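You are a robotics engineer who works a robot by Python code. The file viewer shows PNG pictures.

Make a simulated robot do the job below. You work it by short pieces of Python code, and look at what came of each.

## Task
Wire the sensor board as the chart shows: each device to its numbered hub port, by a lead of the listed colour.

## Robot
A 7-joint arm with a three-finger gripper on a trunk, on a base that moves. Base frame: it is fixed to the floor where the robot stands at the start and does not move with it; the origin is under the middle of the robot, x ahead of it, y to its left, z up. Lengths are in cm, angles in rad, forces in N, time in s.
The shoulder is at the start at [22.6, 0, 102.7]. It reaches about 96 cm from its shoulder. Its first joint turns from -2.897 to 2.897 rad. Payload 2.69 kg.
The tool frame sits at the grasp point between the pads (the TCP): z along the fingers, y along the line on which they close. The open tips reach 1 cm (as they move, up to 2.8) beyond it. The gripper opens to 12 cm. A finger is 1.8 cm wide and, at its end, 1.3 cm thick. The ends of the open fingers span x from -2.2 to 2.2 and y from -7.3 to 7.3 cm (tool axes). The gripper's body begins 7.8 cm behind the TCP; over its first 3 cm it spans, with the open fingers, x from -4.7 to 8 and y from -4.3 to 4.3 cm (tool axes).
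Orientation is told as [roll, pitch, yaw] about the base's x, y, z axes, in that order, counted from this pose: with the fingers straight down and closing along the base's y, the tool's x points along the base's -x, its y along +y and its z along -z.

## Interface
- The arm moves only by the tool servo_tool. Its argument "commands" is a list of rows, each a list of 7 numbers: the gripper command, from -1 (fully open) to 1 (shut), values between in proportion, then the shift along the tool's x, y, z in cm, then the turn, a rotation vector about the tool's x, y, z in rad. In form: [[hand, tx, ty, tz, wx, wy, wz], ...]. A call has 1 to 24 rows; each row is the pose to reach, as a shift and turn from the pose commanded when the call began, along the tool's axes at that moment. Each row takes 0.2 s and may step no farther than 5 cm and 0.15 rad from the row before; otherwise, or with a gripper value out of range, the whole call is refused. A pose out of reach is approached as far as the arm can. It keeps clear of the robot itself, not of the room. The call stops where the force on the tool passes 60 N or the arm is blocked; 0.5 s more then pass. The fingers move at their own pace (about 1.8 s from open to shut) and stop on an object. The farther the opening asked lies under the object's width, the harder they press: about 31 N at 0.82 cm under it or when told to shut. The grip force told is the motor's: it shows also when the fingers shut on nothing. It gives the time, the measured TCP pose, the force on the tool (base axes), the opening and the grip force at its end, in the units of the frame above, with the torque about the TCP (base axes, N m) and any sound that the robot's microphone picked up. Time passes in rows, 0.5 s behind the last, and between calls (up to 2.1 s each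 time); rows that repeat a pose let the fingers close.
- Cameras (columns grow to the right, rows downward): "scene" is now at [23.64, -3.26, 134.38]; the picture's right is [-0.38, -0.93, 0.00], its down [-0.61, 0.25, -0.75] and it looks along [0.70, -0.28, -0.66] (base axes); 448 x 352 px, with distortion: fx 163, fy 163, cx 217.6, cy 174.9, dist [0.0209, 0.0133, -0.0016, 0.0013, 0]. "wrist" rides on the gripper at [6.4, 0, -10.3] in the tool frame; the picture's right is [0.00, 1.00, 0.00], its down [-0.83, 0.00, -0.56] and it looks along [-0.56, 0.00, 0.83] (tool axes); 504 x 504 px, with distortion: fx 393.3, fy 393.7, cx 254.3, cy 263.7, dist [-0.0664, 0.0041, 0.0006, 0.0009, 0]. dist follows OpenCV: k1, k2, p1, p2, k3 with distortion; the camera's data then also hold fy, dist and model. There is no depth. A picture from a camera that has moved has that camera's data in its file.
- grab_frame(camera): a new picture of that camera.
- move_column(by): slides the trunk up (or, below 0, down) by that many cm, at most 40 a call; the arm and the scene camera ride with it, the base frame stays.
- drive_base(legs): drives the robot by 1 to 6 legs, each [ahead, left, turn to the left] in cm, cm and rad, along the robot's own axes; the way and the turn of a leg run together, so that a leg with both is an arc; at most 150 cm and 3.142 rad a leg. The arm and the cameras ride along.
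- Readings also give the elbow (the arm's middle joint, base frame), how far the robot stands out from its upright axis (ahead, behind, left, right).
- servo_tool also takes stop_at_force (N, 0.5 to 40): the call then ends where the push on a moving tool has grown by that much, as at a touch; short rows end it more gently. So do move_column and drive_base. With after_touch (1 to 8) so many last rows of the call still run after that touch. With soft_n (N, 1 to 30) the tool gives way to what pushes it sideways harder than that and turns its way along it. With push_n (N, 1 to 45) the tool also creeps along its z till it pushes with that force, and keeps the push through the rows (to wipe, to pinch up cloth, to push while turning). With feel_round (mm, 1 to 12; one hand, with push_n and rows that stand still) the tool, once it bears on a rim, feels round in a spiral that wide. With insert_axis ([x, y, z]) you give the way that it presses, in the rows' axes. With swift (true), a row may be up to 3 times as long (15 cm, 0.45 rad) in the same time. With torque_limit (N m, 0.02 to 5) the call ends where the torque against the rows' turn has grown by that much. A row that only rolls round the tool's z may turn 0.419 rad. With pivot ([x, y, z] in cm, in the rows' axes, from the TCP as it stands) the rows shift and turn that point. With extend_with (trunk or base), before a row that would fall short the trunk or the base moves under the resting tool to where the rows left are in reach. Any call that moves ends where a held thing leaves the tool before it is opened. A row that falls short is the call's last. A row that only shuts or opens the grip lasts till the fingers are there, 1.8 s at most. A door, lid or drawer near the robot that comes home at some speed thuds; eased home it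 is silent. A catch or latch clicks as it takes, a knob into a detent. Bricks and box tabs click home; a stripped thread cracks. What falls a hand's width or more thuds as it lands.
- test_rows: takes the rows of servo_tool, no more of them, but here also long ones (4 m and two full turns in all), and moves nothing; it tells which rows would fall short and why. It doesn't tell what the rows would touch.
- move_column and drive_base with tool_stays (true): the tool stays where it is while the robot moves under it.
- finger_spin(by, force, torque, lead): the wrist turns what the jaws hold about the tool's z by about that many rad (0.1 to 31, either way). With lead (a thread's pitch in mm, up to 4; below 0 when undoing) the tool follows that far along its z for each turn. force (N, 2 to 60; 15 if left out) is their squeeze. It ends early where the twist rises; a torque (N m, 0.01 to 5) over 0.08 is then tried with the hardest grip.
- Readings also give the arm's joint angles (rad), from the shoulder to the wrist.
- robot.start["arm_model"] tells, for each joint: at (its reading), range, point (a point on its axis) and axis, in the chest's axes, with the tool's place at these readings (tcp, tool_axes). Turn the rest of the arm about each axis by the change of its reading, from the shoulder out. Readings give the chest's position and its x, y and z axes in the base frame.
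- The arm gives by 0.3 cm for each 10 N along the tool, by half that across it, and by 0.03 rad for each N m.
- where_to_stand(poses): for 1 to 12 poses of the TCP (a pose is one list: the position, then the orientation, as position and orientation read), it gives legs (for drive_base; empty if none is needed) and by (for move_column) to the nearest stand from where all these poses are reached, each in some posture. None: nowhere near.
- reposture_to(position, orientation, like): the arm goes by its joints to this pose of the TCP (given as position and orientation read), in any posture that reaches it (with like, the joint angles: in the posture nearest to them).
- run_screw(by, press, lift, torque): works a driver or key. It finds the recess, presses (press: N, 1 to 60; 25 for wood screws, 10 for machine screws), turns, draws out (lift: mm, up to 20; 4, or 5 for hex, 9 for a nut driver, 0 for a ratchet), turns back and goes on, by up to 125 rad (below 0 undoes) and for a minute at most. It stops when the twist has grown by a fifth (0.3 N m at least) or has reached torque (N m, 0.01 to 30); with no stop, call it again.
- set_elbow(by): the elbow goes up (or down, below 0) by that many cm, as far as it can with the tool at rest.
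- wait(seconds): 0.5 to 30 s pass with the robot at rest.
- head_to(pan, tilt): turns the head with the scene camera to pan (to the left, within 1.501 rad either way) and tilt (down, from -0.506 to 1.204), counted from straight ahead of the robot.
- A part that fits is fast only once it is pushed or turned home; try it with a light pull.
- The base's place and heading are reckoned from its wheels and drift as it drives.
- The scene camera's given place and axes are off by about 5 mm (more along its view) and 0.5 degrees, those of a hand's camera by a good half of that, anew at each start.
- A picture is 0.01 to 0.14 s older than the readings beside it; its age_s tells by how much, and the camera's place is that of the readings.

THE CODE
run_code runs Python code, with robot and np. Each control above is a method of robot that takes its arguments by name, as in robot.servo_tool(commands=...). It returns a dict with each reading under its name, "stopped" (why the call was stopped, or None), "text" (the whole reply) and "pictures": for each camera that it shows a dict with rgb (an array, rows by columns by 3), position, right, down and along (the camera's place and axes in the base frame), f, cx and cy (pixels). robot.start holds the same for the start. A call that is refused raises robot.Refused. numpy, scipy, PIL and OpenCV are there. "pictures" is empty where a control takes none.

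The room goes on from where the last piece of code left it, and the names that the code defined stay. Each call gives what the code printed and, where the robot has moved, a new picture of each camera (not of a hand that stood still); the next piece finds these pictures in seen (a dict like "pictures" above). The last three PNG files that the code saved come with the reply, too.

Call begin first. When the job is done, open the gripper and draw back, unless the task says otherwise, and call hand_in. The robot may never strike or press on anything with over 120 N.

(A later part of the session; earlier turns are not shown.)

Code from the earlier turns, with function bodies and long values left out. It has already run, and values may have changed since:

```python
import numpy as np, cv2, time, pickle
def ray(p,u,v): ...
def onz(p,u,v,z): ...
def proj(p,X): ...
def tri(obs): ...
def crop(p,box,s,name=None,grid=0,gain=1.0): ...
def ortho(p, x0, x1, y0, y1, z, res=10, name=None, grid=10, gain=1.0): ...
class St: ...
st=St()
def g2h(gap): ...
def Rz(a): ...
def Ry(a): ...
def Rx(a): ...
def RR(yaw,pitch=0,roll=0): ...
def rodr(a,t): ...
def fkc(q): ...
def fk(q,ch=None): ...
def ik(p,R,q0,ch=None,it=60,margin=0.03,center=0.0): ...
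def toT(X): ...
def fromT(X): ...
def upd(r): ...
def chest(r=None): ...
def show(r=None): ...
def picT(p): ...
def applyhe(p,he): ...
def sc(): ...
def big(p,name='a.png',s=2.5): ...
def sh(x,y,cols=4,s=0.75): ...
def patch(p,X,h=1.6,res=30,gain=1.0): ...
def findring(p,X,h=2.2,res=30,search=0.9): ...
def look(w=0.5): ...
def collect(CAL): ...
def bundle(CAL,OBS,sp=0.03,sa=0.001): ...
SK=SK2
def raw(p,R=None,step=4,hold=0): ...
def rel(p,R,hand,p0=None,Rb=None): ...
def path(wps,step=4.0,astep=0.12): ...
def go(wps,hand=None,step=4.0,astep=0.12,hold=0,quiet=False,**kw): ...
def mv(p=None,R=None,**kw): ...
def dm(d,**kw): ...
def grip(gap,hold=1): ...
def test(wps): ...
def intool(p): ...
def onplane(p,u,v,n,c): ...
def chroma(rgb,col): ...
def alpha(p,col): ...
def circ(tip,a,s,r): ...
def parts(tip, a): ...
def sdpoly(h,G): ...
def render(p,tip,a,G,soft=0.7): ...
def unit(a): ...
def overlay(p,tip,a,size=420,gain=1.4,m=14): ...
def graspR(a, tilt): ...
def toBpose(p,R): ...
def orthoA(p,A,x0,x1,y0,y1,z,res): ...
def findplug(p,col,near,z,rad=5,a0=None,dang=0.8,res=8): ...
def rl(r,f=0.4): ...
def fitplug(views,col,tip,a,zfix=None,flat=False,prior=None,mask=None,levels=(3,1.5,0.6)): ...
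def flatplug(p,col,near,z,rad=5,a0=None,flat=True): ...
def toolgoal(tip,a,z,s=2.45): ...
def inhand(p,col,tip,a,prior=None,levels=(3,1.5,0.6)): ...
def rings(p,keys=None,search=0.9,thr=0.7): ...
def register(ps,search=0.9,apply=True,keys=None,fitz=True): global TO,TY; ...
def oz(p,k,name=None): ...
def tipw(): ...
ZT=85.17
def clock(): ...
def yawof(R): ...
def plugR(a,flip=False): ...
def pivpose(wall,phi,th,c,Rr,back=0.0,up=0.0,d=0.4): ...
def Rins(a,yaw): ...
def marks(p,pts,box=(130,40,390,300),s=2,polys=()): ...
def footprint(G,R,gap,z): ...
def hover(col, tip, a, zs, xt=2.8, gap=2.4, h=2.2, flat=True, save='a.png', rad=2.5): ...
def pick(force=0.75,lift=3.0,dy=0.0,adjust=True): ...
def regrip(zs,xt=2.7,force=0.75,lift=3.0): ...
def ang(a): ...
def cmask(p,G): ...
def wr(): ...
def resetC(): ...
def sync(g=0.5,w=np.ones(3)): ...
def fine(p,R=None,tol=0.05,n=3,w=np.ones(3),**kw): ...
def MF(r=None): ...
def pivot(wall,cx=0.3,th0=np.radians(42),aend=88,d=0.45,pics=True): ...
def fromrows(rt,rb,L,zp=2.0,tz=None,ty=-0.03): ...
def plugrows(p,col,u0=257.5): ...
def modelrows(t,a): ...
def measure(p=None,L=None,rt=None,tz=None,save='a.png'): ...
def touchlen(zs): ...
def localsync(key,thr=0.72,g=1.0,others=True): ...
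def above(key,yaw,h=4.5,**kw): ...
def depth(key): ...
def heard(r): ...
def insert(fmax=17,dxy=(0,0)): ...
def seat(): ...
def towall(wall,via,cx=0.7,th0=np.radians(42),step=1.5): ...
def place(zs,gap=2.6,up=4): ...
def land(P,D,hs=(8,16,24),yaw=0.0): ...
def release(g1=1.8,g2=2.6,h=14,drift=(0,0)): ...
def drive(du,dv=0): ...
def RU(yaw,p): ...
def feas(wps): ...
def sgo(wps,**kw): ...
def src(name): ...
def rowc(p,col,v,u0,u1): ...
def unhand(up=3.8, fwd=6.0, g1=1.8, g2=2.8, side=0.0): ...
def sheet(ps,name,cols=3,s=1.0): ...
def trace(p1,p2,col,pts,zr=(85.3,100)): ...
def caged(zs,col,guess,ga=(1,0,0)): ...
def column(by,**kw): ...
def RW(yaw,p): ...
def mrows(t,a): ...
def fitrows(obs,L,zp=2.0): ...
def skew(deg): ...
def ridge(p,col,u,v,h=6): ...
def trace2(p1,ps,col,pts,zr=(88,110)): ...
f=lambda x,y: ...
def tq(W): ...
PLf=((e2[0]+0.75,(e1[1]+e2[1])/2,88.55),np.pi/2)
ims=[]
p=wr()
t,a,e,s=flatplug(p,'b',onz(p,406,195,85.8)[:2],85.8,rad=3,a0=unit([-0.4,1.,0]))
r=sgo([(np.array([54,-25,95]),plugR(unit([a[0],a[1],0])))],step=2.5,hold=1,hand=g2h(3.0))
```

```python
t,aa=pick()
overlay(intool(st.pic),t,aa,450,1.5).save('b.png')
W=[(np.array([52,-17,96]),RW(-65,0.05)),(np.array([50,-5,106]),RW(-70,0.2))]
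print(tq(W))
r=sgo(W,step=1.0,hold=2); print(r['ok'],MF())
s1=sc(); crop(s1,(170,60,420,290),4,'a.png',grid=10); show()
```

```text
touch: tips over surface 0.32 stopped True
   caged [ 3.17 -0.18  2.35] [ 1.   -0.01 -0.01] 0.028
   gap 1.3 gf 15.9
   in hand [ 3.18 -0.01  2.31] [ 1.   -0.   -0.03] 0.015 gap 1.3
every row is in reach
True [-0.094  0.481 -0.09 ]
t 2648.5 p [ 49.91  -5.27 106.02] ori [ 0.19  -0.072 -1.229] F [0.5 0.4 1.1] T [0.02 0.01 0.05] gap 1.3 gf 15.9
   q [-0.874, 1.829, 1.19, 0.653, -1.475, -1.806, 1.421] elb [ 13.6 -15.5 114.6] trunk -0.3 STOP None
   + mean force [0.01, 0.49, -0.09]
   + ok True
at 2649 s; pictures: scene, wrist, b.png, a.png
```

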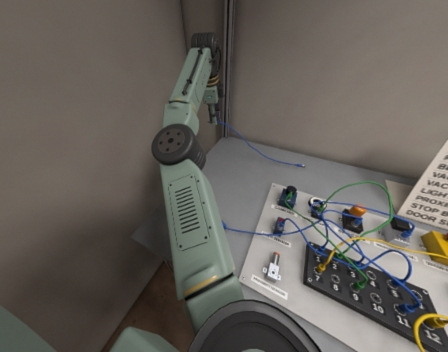

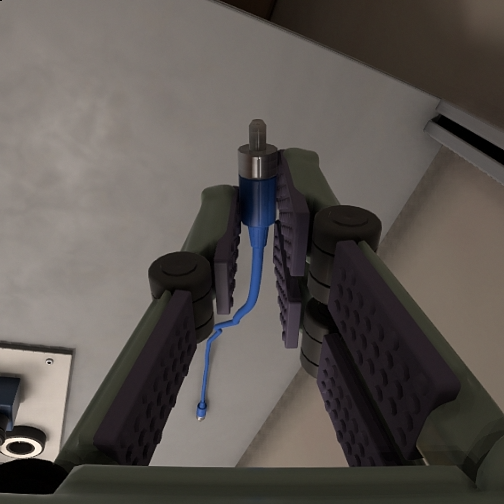

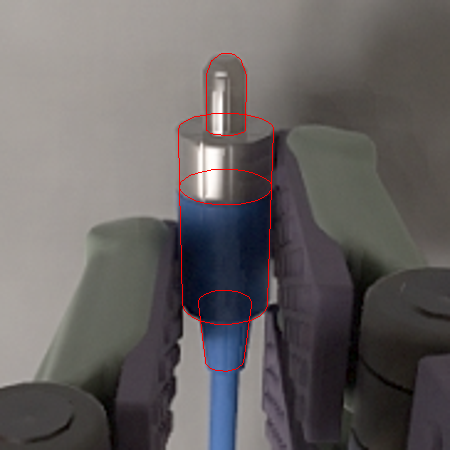

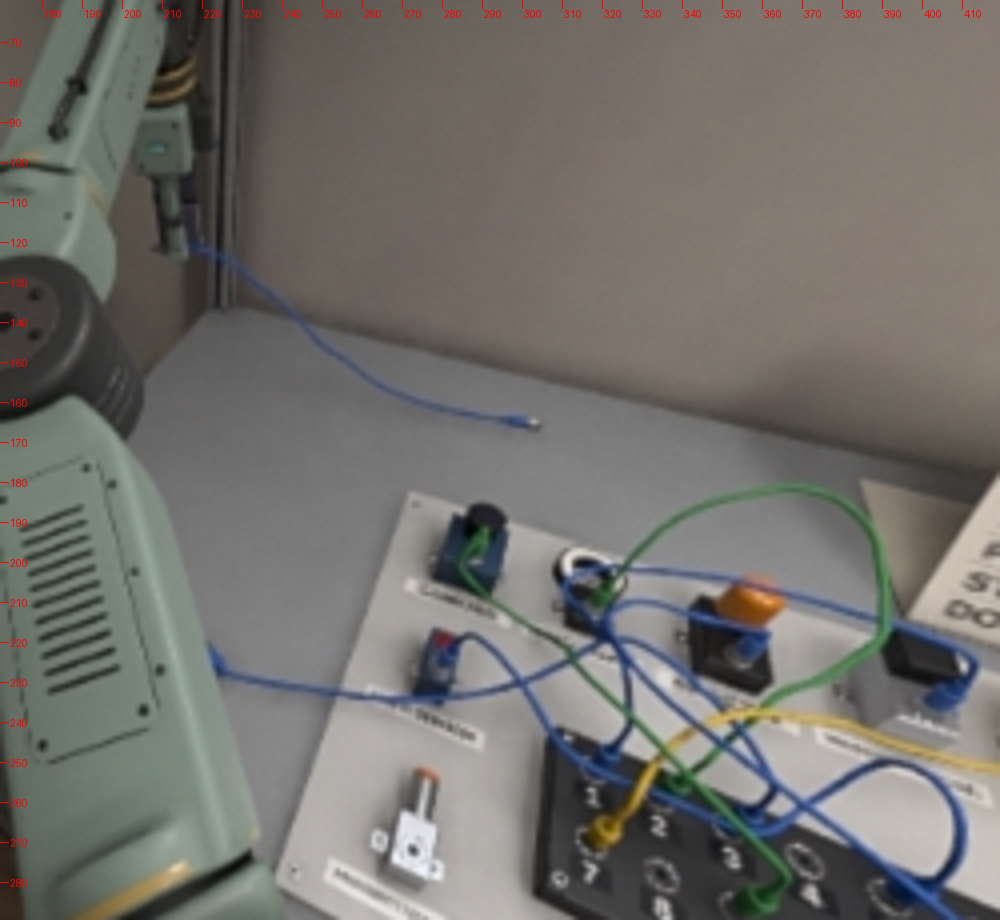

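```python
st.H=(np.array([3.2,0,2.08]),unit([1,0,-0.02]))
W=[(np.array([42,-2,115]),RW(-55,0.4))]
print(tq(W))
r=sgo(W,step=1.0,hold=1); print(r['ok'],MF()); s1=sc()
r=drive(-10.8,0); s2=sc()
r=drive(0,-8.3); s3=sc()
sheet([crop(s,(150,40,400,270),2) for s in (s1,s2,s3)],'a.png',3); show()
```

```text
every row is in reach
True [-0.616  0.48   0.3  ]
drive None chest [-31.2 -40.2 104. ]
drive None chest [-31.  -48.5 104. ]
t 2656.1 p [ 31.33 -10.31 115.12] ori [ 0.335 -0.232 -0.998] F [ 1.  -0.5  0.7] T [-0.03 -0.02  0.  ] gap 1.3 gf 17.0
   q [-1.213, 1.857, 1.014, 1.026, -1.599, -1.789, 1.061] elb [ -6.7 -17.4 116. ] trunk -0.3 STOP None
at 2657 s; pictures: scene, wrist, a.png
```

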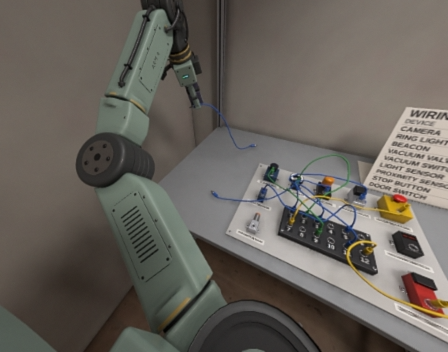

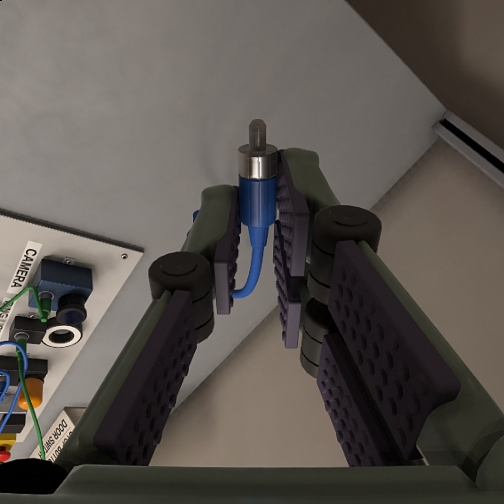

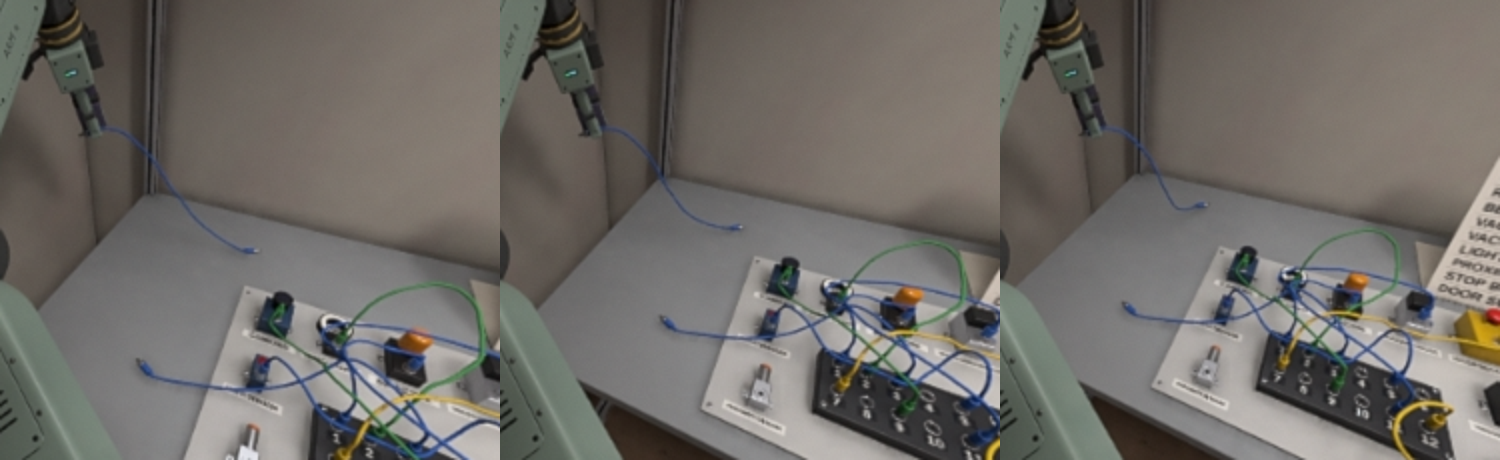

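```python
W=[(np.array([18,-6,121]),RW(-30,0.55)),(np.array([6,-7,125]),RW(0,0.62)),(np.array([0,-10,126]),RW(20,0.65))]
for i in range(3): print(tq(W[:i+1]))
ims=[]
for w in W:
    if not feas([w]): print('skip',w[0]); break
    r=sgo([w],step=1.0,hold=2); s1=sc(); ims.append(crop(s1,(110,60,310,260),2.5,grid=20))
sheet(ims,'a.png',3); show()
```

```text
every row is in reach
every row is in reach
every row is in reach
t 2670.0 p [ -0.21 -10.14 126.12] ori [-0.253 -0.605  0.426] F [ 0.1  0.8 -0.5] T [-0.03 -0.02 -0.04] gap 1.3 gf 16.2
   q [-2.054, 1.841, 0.656, 1.546, -2.093, -1.808, -0.218] elb [-35.3 -17.8 116.4] trunk -0.3 STOP None
   + mean force [-0.21, -0.27, -0.15]
   + ok True
at 2670 s; pictures: scene, wrist, a.png
```

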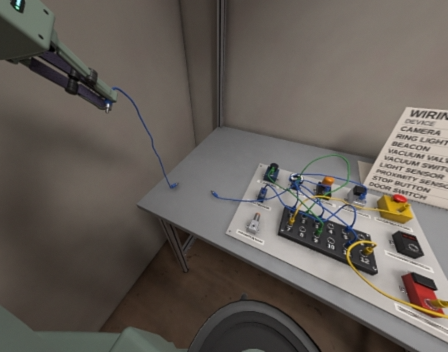

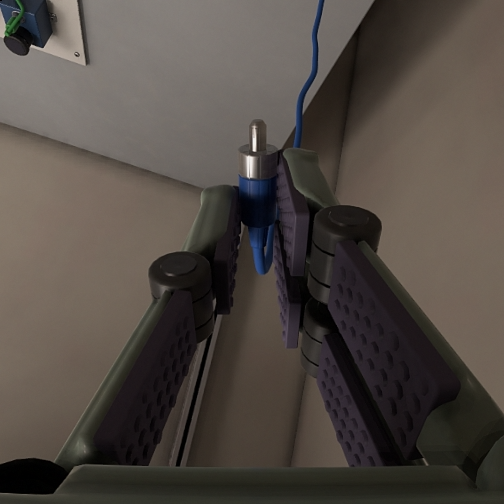

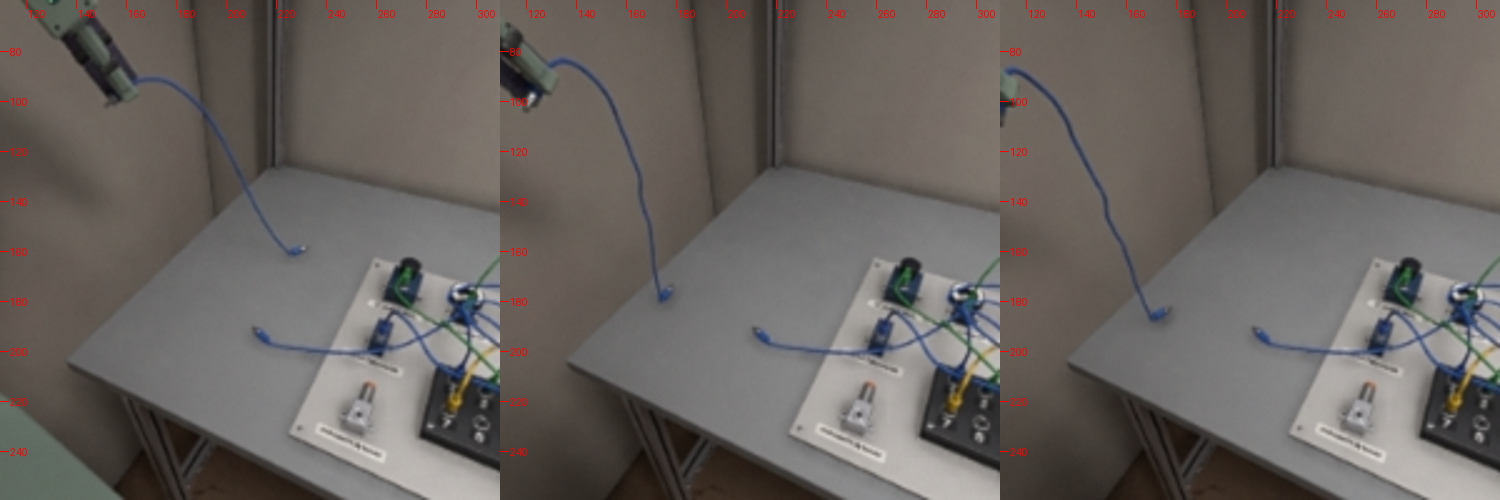

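```python
print(onz(s1,170,187,85.8),onz(s1,177,183,85.8))
W=[(np.array([5,-27,121]),RW(50,0.52)),(np.array([6,-40,110]),RW(70,0.15)),(np.array([6,-43,104]),RW(75,0.0))]
V=[(np.array([8.7,-40,99]),RR(np.pi/2,-0.5))]
print(tq(W),tq(W+V))
ims=[]
if feas(W+V):
    for w in W:
        r=sgo([w],step=0.8,hold=1); s1=sc(); ims.append(crop(s1,(110,100,310,260),2.5,grid=20))
    sheet(ims,'b.png',3)
    p=look(); register([p],search=0.7,keys=['prox','p8','p10','p4'],fitz=False); resetC()
show()
```

```text
[12.025 -6.699 85.8  ] [15.188 -7.888 85.8  ]
every row is in reach every row is in reach
too few rings 1
t 2684.5 p [  5.98 -43.3  104.34] ori [-0.    -0.001  1.304] F [-0.3 -0.9 -0.9] T [-0.03  0.   -0.03] gap 1.3 gf 16.2
   q [-1.499, 1.944, 0.929, 2.279, -2.279, -1.756, -2.267] elb [-16.3 -16.  119. ] trunk -0.3 STOP None
   + mean force [0.15, 0.23, -0.23]
at 2685 s; pictures: scene, wrist, b.png
```

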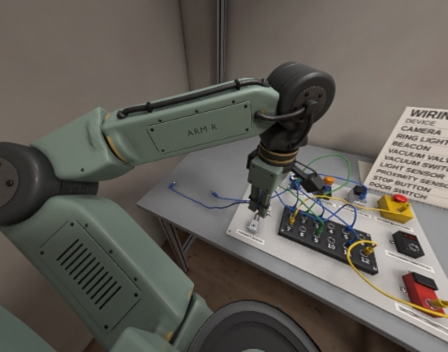

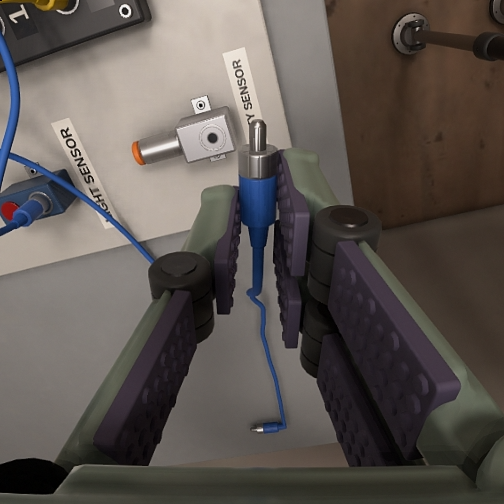

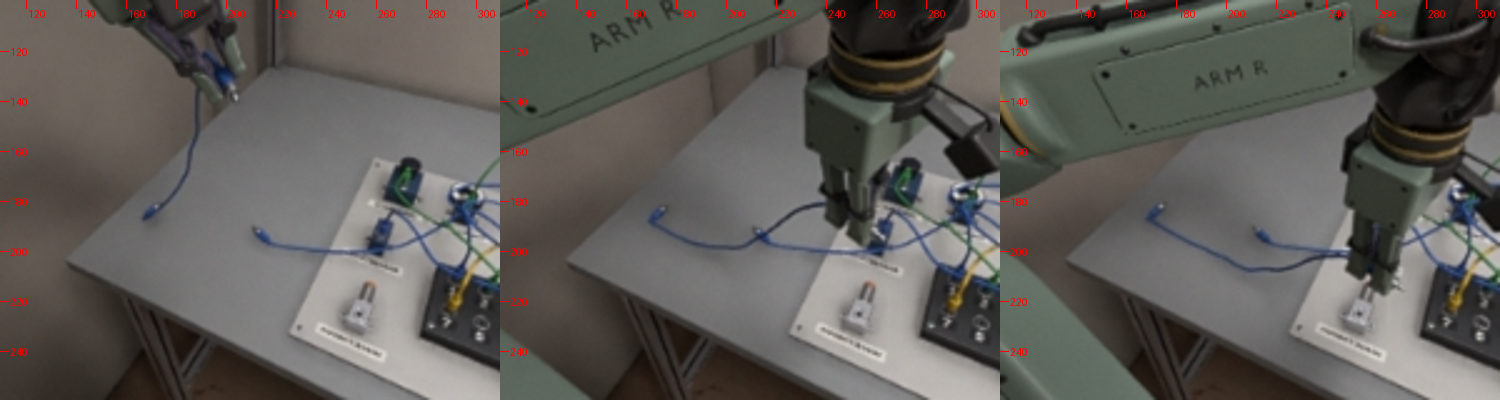

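```python
print(rings(p,['prox'],1.0), SK['prox'], st.off)
print(onz(p,212.5,138.5,88.7))
r=sgo([(np.array([7.5,-51,104]),RW(75,0.0))],step=0.8,hold=2); p2=look()
print({k:(X-SK[k]).round(2) for k,(X,s) in rings(p2,['prox','p8','p10','p4'],1.0).items()})
register([p,p2],search=0.9,keys=['prox','p8','p10','p4'],fitz=False); resetC()
p2=look(); print({k:(X-SK[k]).round(2) for k,(X,s) in rings(p2,['prox','p8','p10','p4'],1.0).items()})
big(p2,'a.png',2.0)
```

```text
{'prox': (array([  9.075, -42.847,  88.7  ]), np.float64(0.9784363951117001))} [  9.1 -42.8  88.7] [0. 0. 0.]
[  9.068 -42.793  88.7  ]
{'p8': array([ 0.06, -0.06,  0.  ])}
register: n 2 shift [ 0.018 -0.061  0.   ] yaw 0.0044 med px 0.25 max 0.3
{'p8': array([ 0.  , -0.02,  0.  ])}
at 2688 s; pictures: scene, wrist, a.png
```

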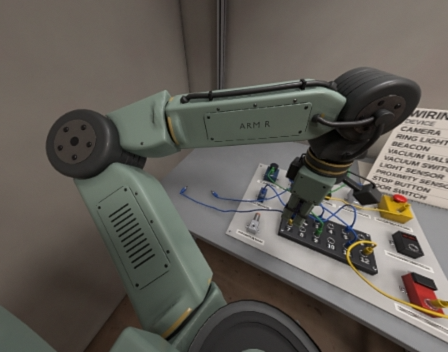

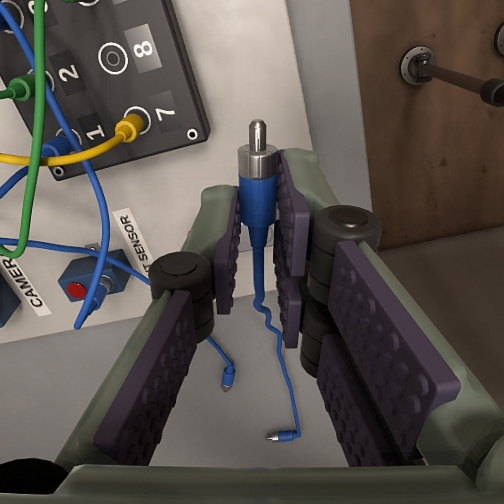

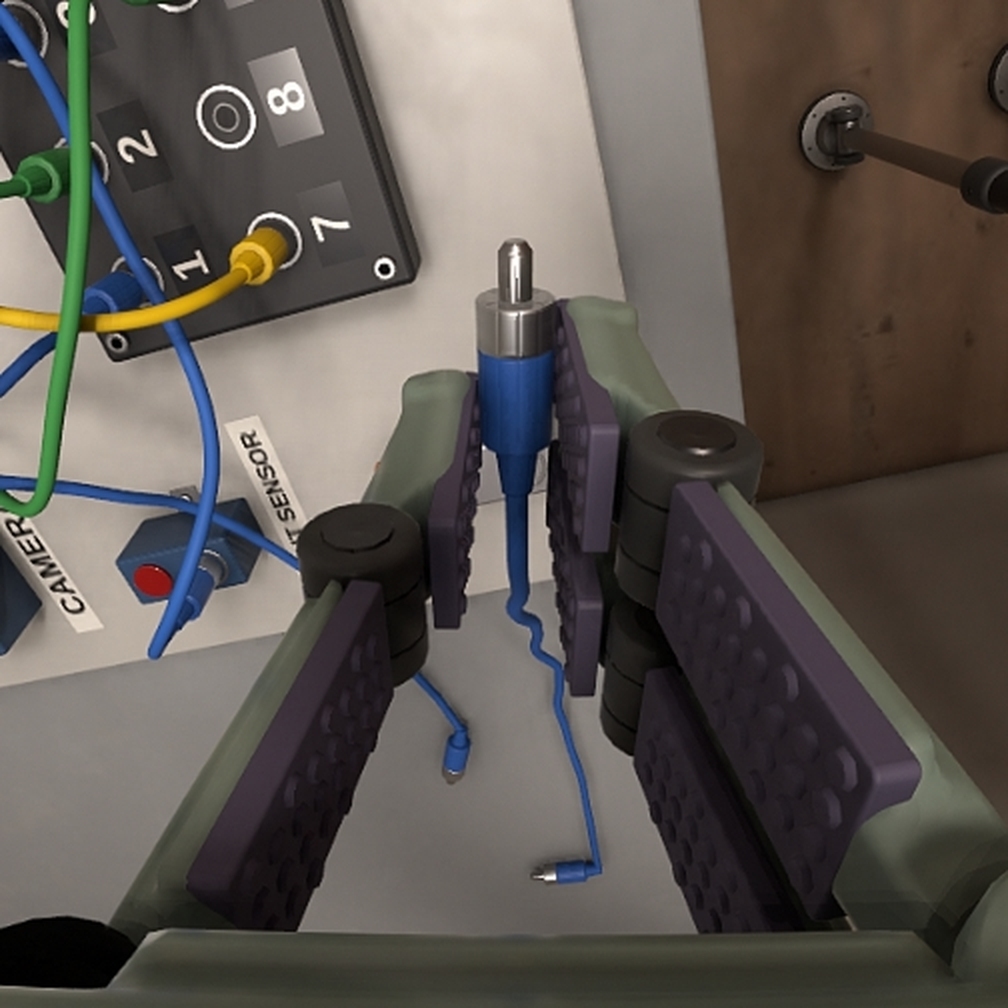

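```python
r=sgo([(np.array([6.5,-43,104]),RW(75,0.0))],step=0.8,hold=1)
r=towall(PLf,[(np.array([8.7,-40,99]),RR(np.pi/2,-0.5))])
p=look(); show()
crop(p,(150,0,400,180),4,'a.png',grid=10)
```

```text
t 2695.9 p [  8.89 -39.92  93.97] ori [-0.002 -0.73   1.575] F [0.2 0.6 0. ] T [-0.04 -0.01 -0.02] gap 1.3 gf 15.6
   q [-1.054, 2.1, 1.489, 2.433, -1.812, -1.936, -2.892] elb [ -3.2 -23.  122.4] trunk -0.3 STOP None
   + mean force [0.16, -0.17, 0.14]
at 2696 s; pictures: scene, wrist, a.png
```

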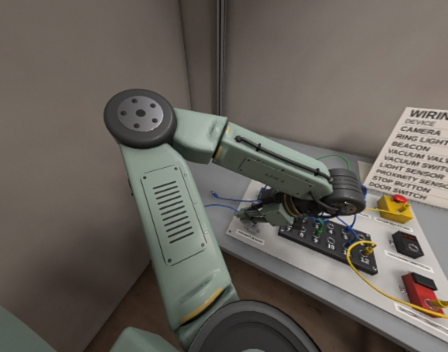

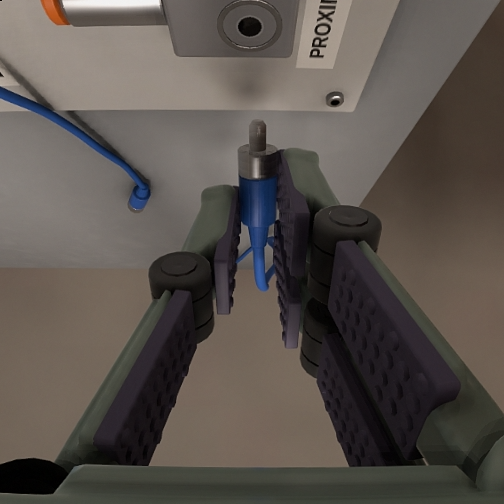

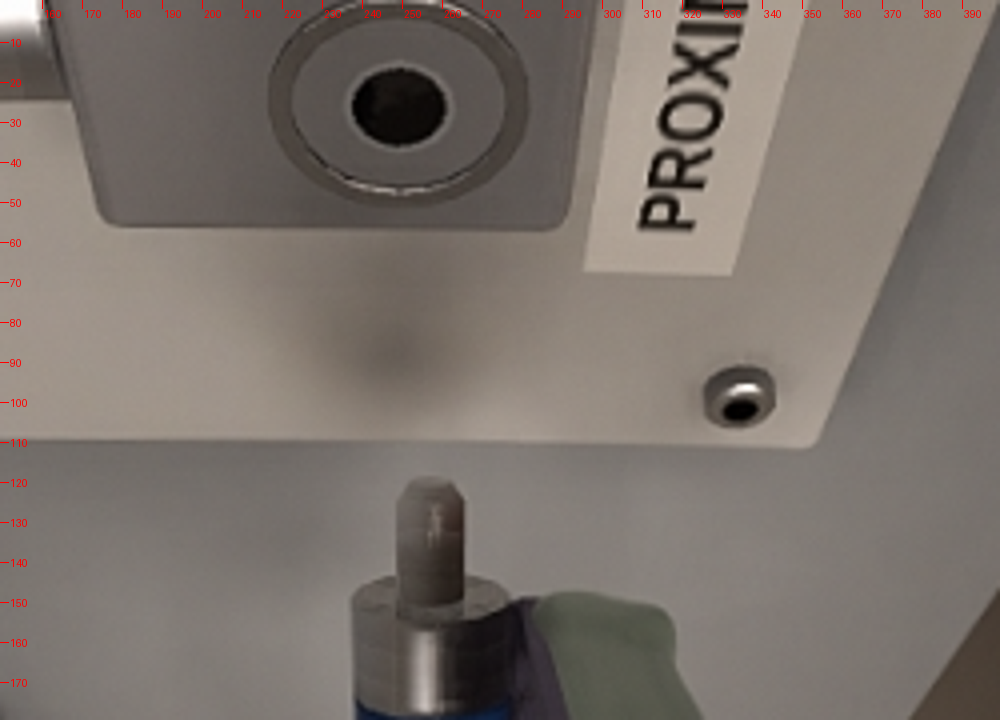

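```python
e1,e2=onz(p,174.5,56,88.55),onz(p,291,57.3,88.55); print(e1,e2)
PLf=((e2[0]+0.75,(e1[1]+e2[1])/2,88.55),np.pi/2); print(PLf)
st.H=(np.array([3.24,0,2.08]),unit([1,0,-0.02]))
seq=pivot(PLf,aend=82)
if seq is not None:
    st.L-=0.12
    p=look()
    t,a=measure(p,save='b.png')
    crop(p,(232,150,286,240),9,'a.png',grid=5)
show()
```

```text
[ 11.458 -41.664  88.55 ] [  7.932 -41.625  88.55 ]
((np.float64(8.68225200703667), np.float64(-41.64497510822235), 88.55), 1.5707963267948966)
   piv 0.2 F [-0.4  5.3  1.1] gap 1.3
   piv 0.45 F [0.  3.3 1. ] gap 1.26
   piv 0.72 F [1.1 3.3 0.1] gap 1.3
   piv 1.0 F [ 0.2  5.4 -0.8] gap 1.3
   measure rows 190.1 165.5 uc 257.5 tip [ 0.78 -0.01  4.47] ang 93.3 pivot x 0.92 gap 1.3
t 2711.0 p [  8.6  -40.25  94.68] ori [ 0.004 -0.141  1.573] F [-0.3  0.1  0.1] T [ 0.01 -0.01  0.  ] gap 1.3 gf 15.5
   q [-1.436, 1.869, 1.211, 2.384, -1.96, -1.707, -2.566] elb [-13.6 -15.1 115.9] trunk -0.3 STOP None
   + mean force [-0.65, 0.65, -0.06]
at 2711 s; pictures: scene, wrist, b.png, a.png
```

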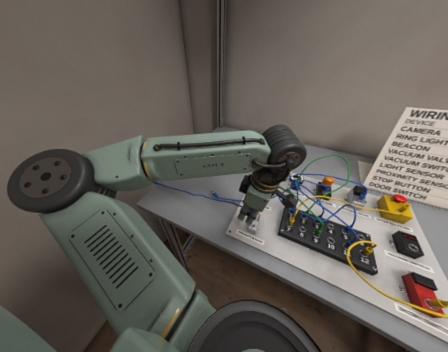

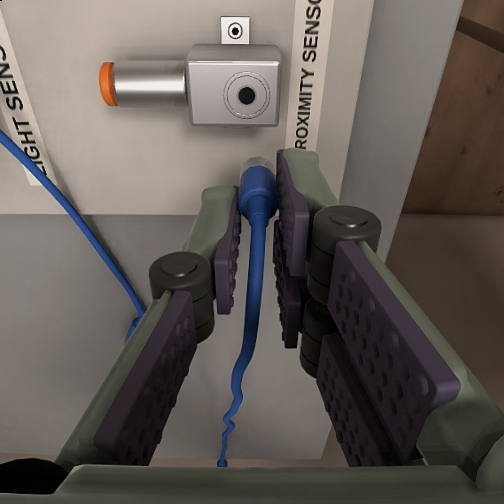

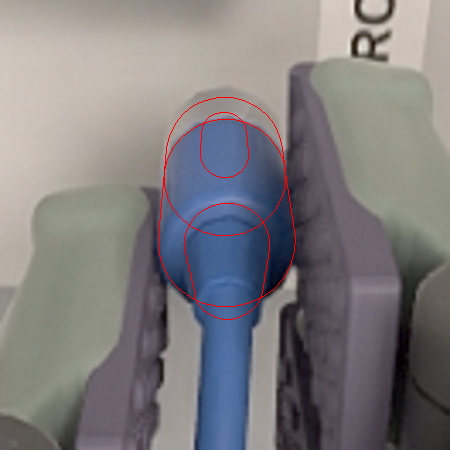

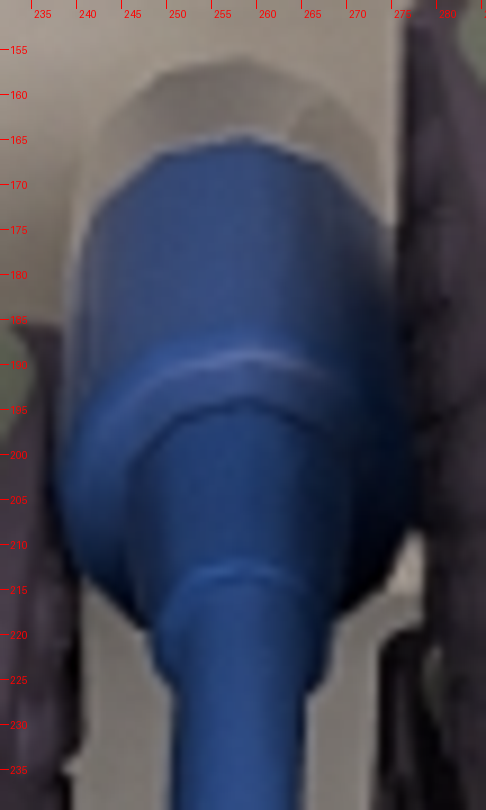

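```python
st.H=fitrows([156,164.7,np.nan,193.7,212.3,np.nan],st.L)
s1=sc(); crop(s1,(130,160,260,230),8,'a.png',grid=10,gain=1.3)
print(onz(s1,155,182,85.8), proj(s1,np.array([[10,-0.2,ZT],[15,-0.2,ZT]])))
```

```text
fitrows tip [ 0.96 -0.01  4.47] ang 88.6 pivot 0.9 res [ 0.2 -0.3  0.3 -0.1]
[11.723  0.907 85.8  ] [[154.589 186.506]
 [162.51  179.021]]
at 2711 s; pictures: a.png
```

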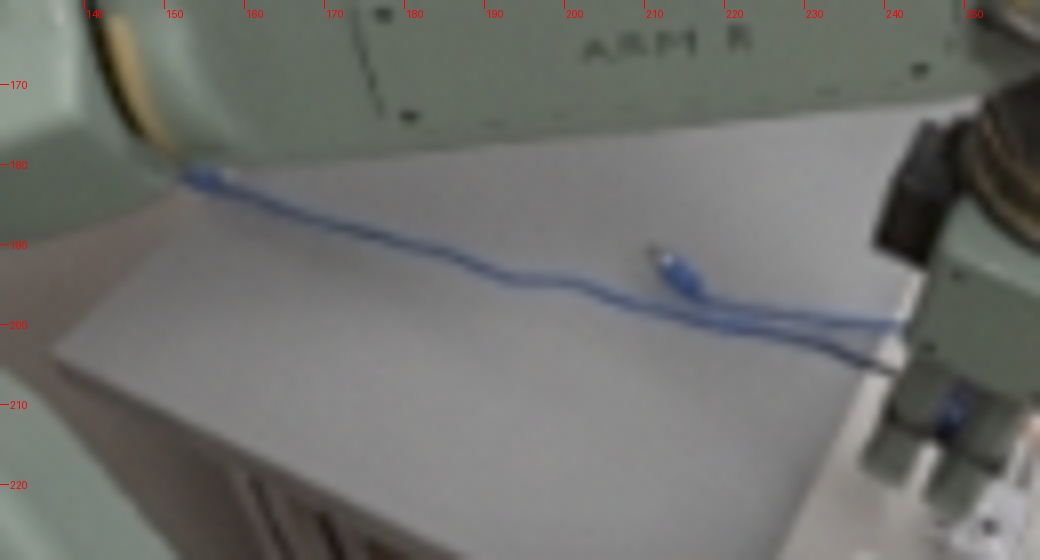

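```python
W=[(np.array([8,-41,98]),RW(90,0.0)),(np.array([8,-56,98]),RW(86,0.0))]
print(tq(W))
r=sgo(W,step=0.5,stop_at_force=4,hold=2); print(r['ok'],MF())
p=look(); s1=sc()
sheet([crop(s1,(140,160,400,280),4,grid=20)],'a.png',1); big(p,'b.png',2.0); show()
```

```text
every row is in reach
True [-0.27   0.116 -0.32 ]
t 2720.1 p [  8.4  -56.    98.02] ori [ 0.005 -0.004  1.499] F [ 0.3  0.7 -0.6] T [-0.02 -0.02  0.  ] gap 1.31 gf 15.8
   q [-1.058, 1.99, 1.155, 2.328, -2.154, -1.564, -2.848] elb [ -2.3 -21.4 120.2] trunk -0.3 STOP None
   + mean force [-0.39, -0.09, -0.6]
at 2720 s; pictures: scene, wrist, a.png, b.png
```

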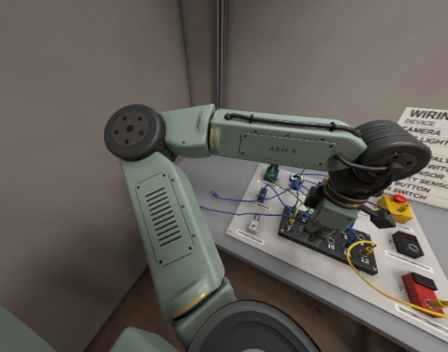

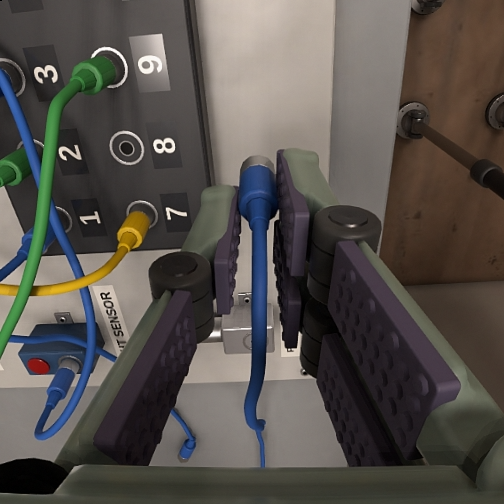

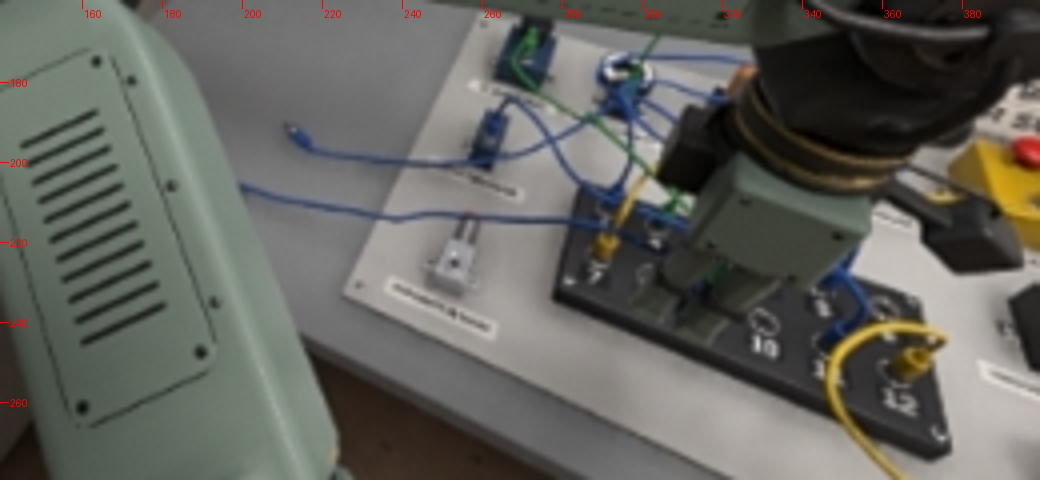

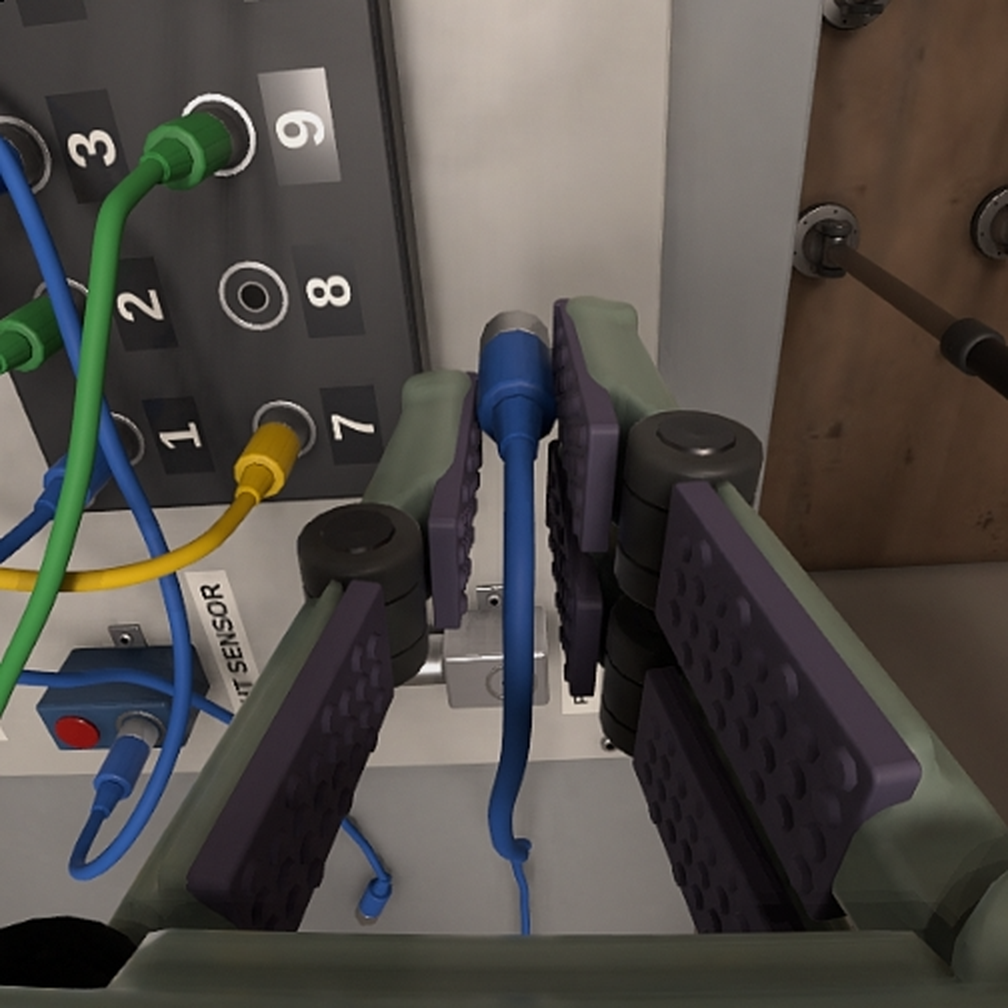

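```python
t,a=st.H; Rg=Rins(a,np.radians(88)); G=SK['p8']-Rg@t; st.ins=('p8',G,Rg)
print(tq([(G+[-3.5,0,2.0],Rg),(G+[0,0,2.0],Rg),(G+[0,0,-1],Rg)]))
r=mv(G+[-3.2,0,2.2],Rg,step=0.5,stop_at_force=4,hold=2); localsync('p8'); p1=wr()
print(st.Cp,st.p)
r=mv(G+[-1.6,0,2.0],Rg,step=0.3,stop_at_force=3.5,hold=2); print(r['ok'],MF()); localsync('p8',g=0.6); p2=wr()
if r['ok']:
    r=mv(G+[0,0,2.0],Rg,step=0.2,stop_at_force=3.5,hold=3); print(r['ok'],MF()); localsync('p8',g=0.6)
p=look(); sheet([p1,p2],'a.png',2); big(p,'b.png',2.0); show()
```

```text
every row is in reach
   rings {'p8': np.float64(0.93)} off [0.11 0.04 0.  ] corr [ 0.06 -0.19  0.03]
[ 11.686 -55.927  95.075] [ 11.796 -55.887  95.075]
True [-0.038 -0.397 -0.2  ]
   rings {'p8': np.float64(0.89)} off [-0.01  0.03  0.  ] corr [-0.04  0.18 -0.03]
True [ 0.003  0.082 -0.38 ]
   rings {'p8': np.float64(0.79)} off [-0.03  0.04  0.  ] corr [-0.02  0.05 -0.  ]
t 2727.8 p [ 14.79 -55.64  94.85] ori [-0.002 -0.022  1.537] F [-0.   0.1 -1.7] T [0.01 0.   0.04] gap 1.31 gf 16.0
   q [-0.972, 1.962, 1.333, 2.192, -2.012, -1.545, -2.787] elb [ -0.1 -22.7 118.1] trunk -0.3 STOP None
   + mean force [0.04, 0.3, 0.11]
at 2728 s; pictures: scene, wrist, a.png, b.png
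```

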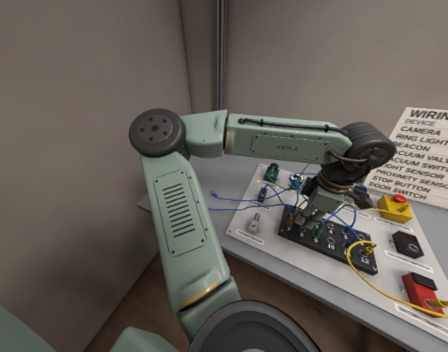

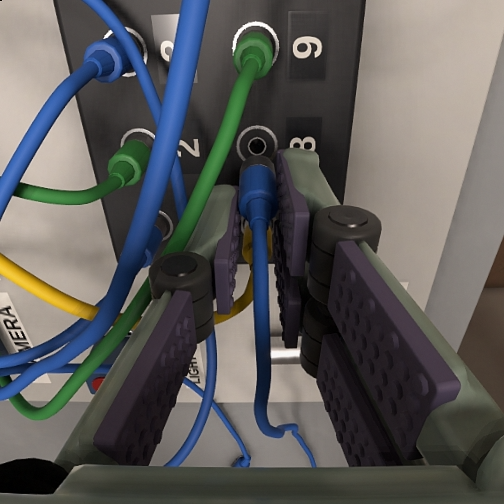

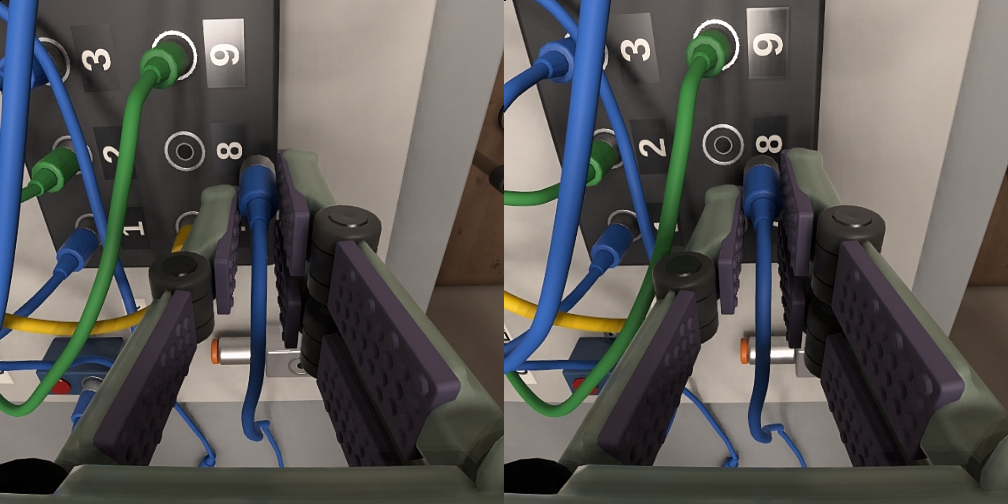

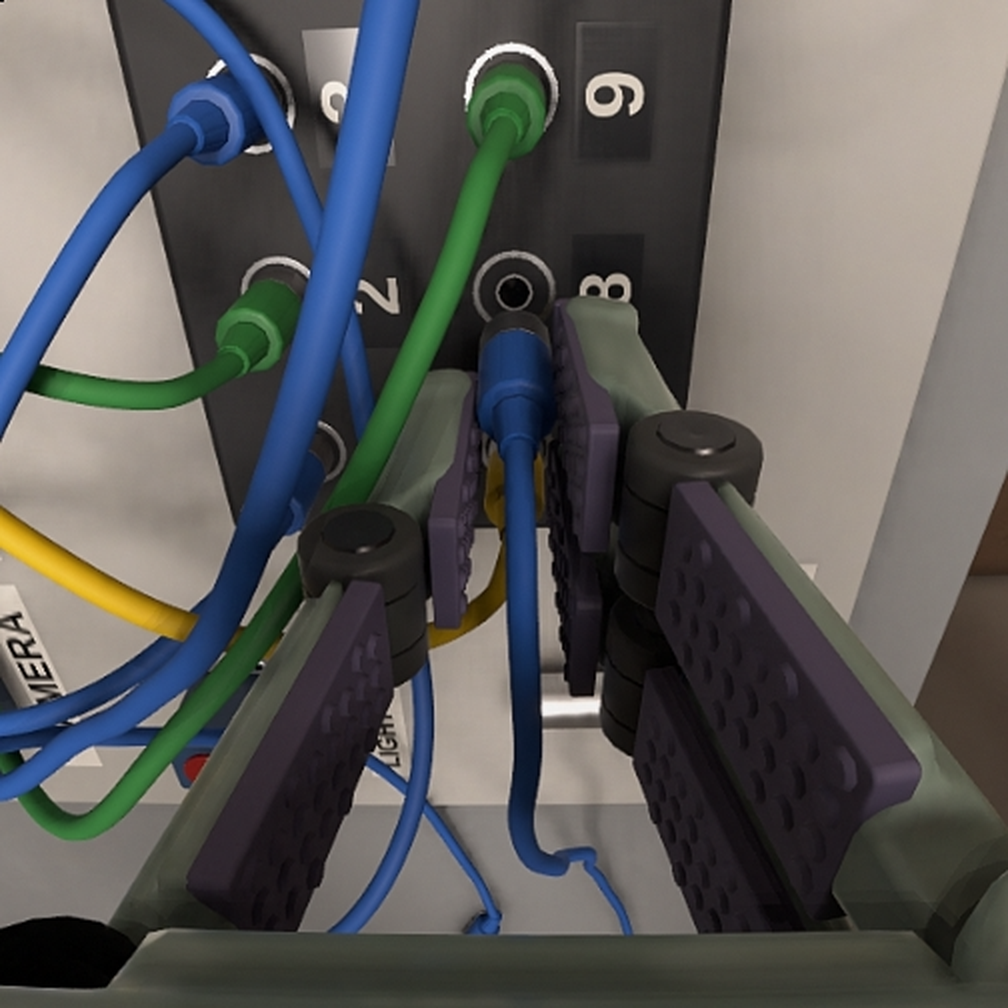

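```python
ok=insert(); print(ok)
if ok: print('seat',seat())
show()
```

```text
no ring seen
   SOUND heard snap
   depth,Fz,Fxy [(0.0, 1.5, 0.3), (0.0, 2.9, 0.2), (0.27, 4.6, 0.5), (0.33, 6.8, 3.1), (0.33, 8.8, 2.5), (0.37, 9.5, 2.6), (0.54, 8.1, 1.5)] snap True
True
   pressed [ 0.2  0.4 12.6] depth 0.75
   pulled [-0.4 -0.7 -5.8] depth 0.71
seat True
t 2743.9 p [ 14.67 -55.61  92.15] ori [ 0.003 -0.03   1.538] F [-0.9 -0.1 -4. ] T [ 0.01 -0.02  0.  ] gap 1.31 gf 15.3
   q [-0.955, 1.943, 1.4, 2.217, -1.958, -1.506, -2.806] elb [  0.9 -23.1 117.7] trunk -0.3 STOP None
   + ok True
at 2744 s; pictures: scene, wrist
```

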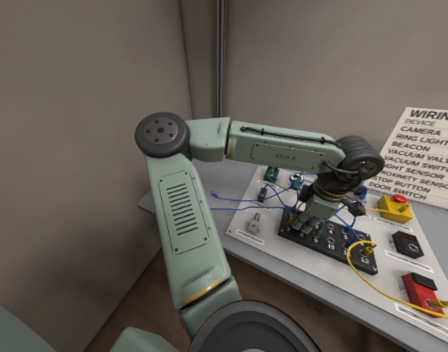

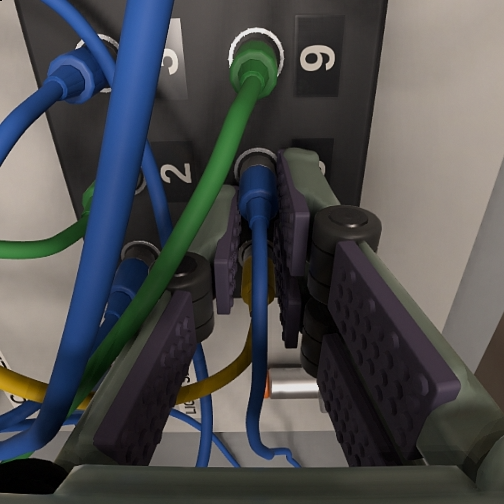

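```python
for i in range(4):
    r=dm([0,0,-0.12],step=0.08,hold=3); F=MF(); print(F.round(1))
    if F[2]>2: break
grip(1.8,hold=1); ims=[]
for i in range(3):
    r=dm([0,0,2.2],step=0.2,stop_at_force=3.5,hold=2); print(r['ok'],MF().round(1)); ims.append(wr())
    if not r['ok']: break
sheet(ims,'a.png',3); show()
```

```text
[-0.6  0.3  2.5]
True [ 0.1 -0.  -0.1]
True [-0.1 -0.   0.3]
True [-0.1 -0.   0.2]
t 2754.4 p [ 14.8  -55.77  98.52] ori [ 0.002 -0.028  1.538] F [ 0.1  0.  -0.2] T [-0.03 -0.06 -0.01] gap 1.81 gf 0.0
   q [-0.974, 2.004, 1.26, 2.136, -2.086, -1.607, -2.765] elb [ -0.5 -23.2 120.1] trunk -0.3 STOP None
   + mean force [-0.12, -0.01, 0.15]
   + ok True
at 2754 s; pictures: scene, wrist, a.png
```

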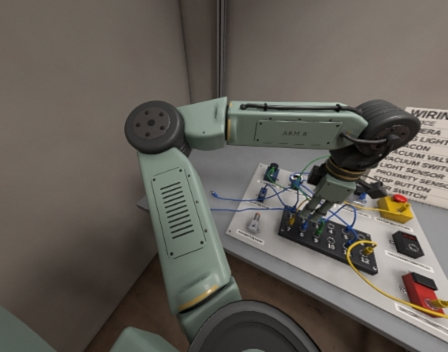

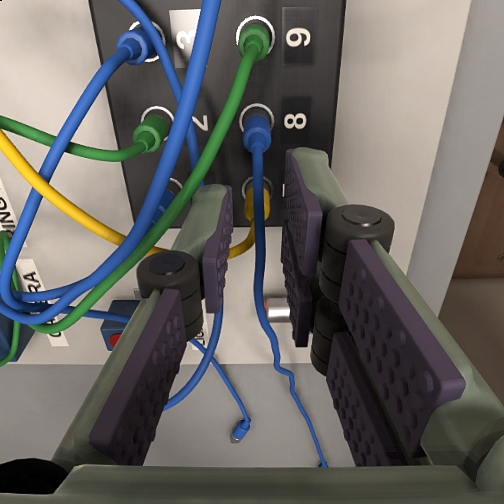

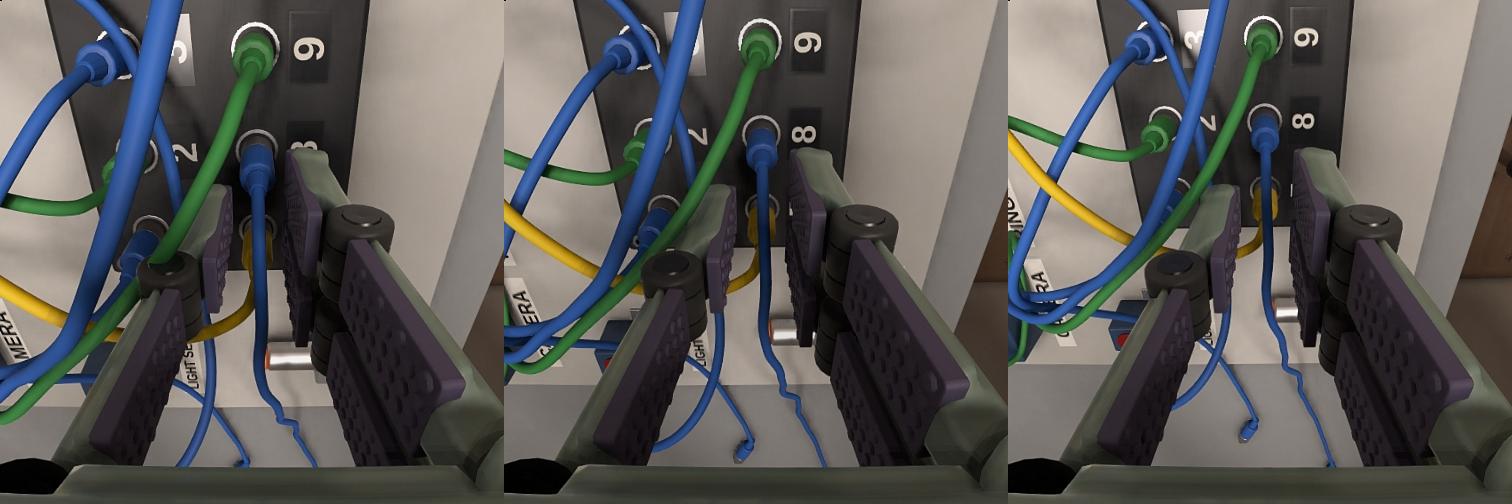

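```python
r=dm([0,0,7],step=0.4,stop_at_force=3.5,hold=1); print(r['ok'],MF().round(1))
if r['ok']:
    r=sgo([(np.array([12,-45,109]),RW(40,0.1))],step=2,hold=1); pa=look()
    r=sgo([(np.array([12,-22,102]),RW(-60,0.0))],step=2.5,hold=1,hand=g2h(3.0)); pc=look(); s1=sc()
    big(pc,'a.png',2.0); big(pa,'b.png',2.0)
show()
```

```text
True [ 0.5 -0.8 -0.2]
t 2765.5 p [ 12.11 -21.57 101.8 ] ori [-0.005 -0.    -1.05 ] F [-0.1 -0.2  0.1] T [-0.02  0.03 -0.01] gap 3.0 gf 0.1
   q [-1.682, 1.861, 1.203, 1.901, -1.979, -1.81, 0.733] elb [-21.8 -14.2 115.6] trunk -0.3 STOP None
   + mean force [-0.02, 0.17, -0.07]
at 2765 s; pictures: scene, wrist, a.png, b.png
```

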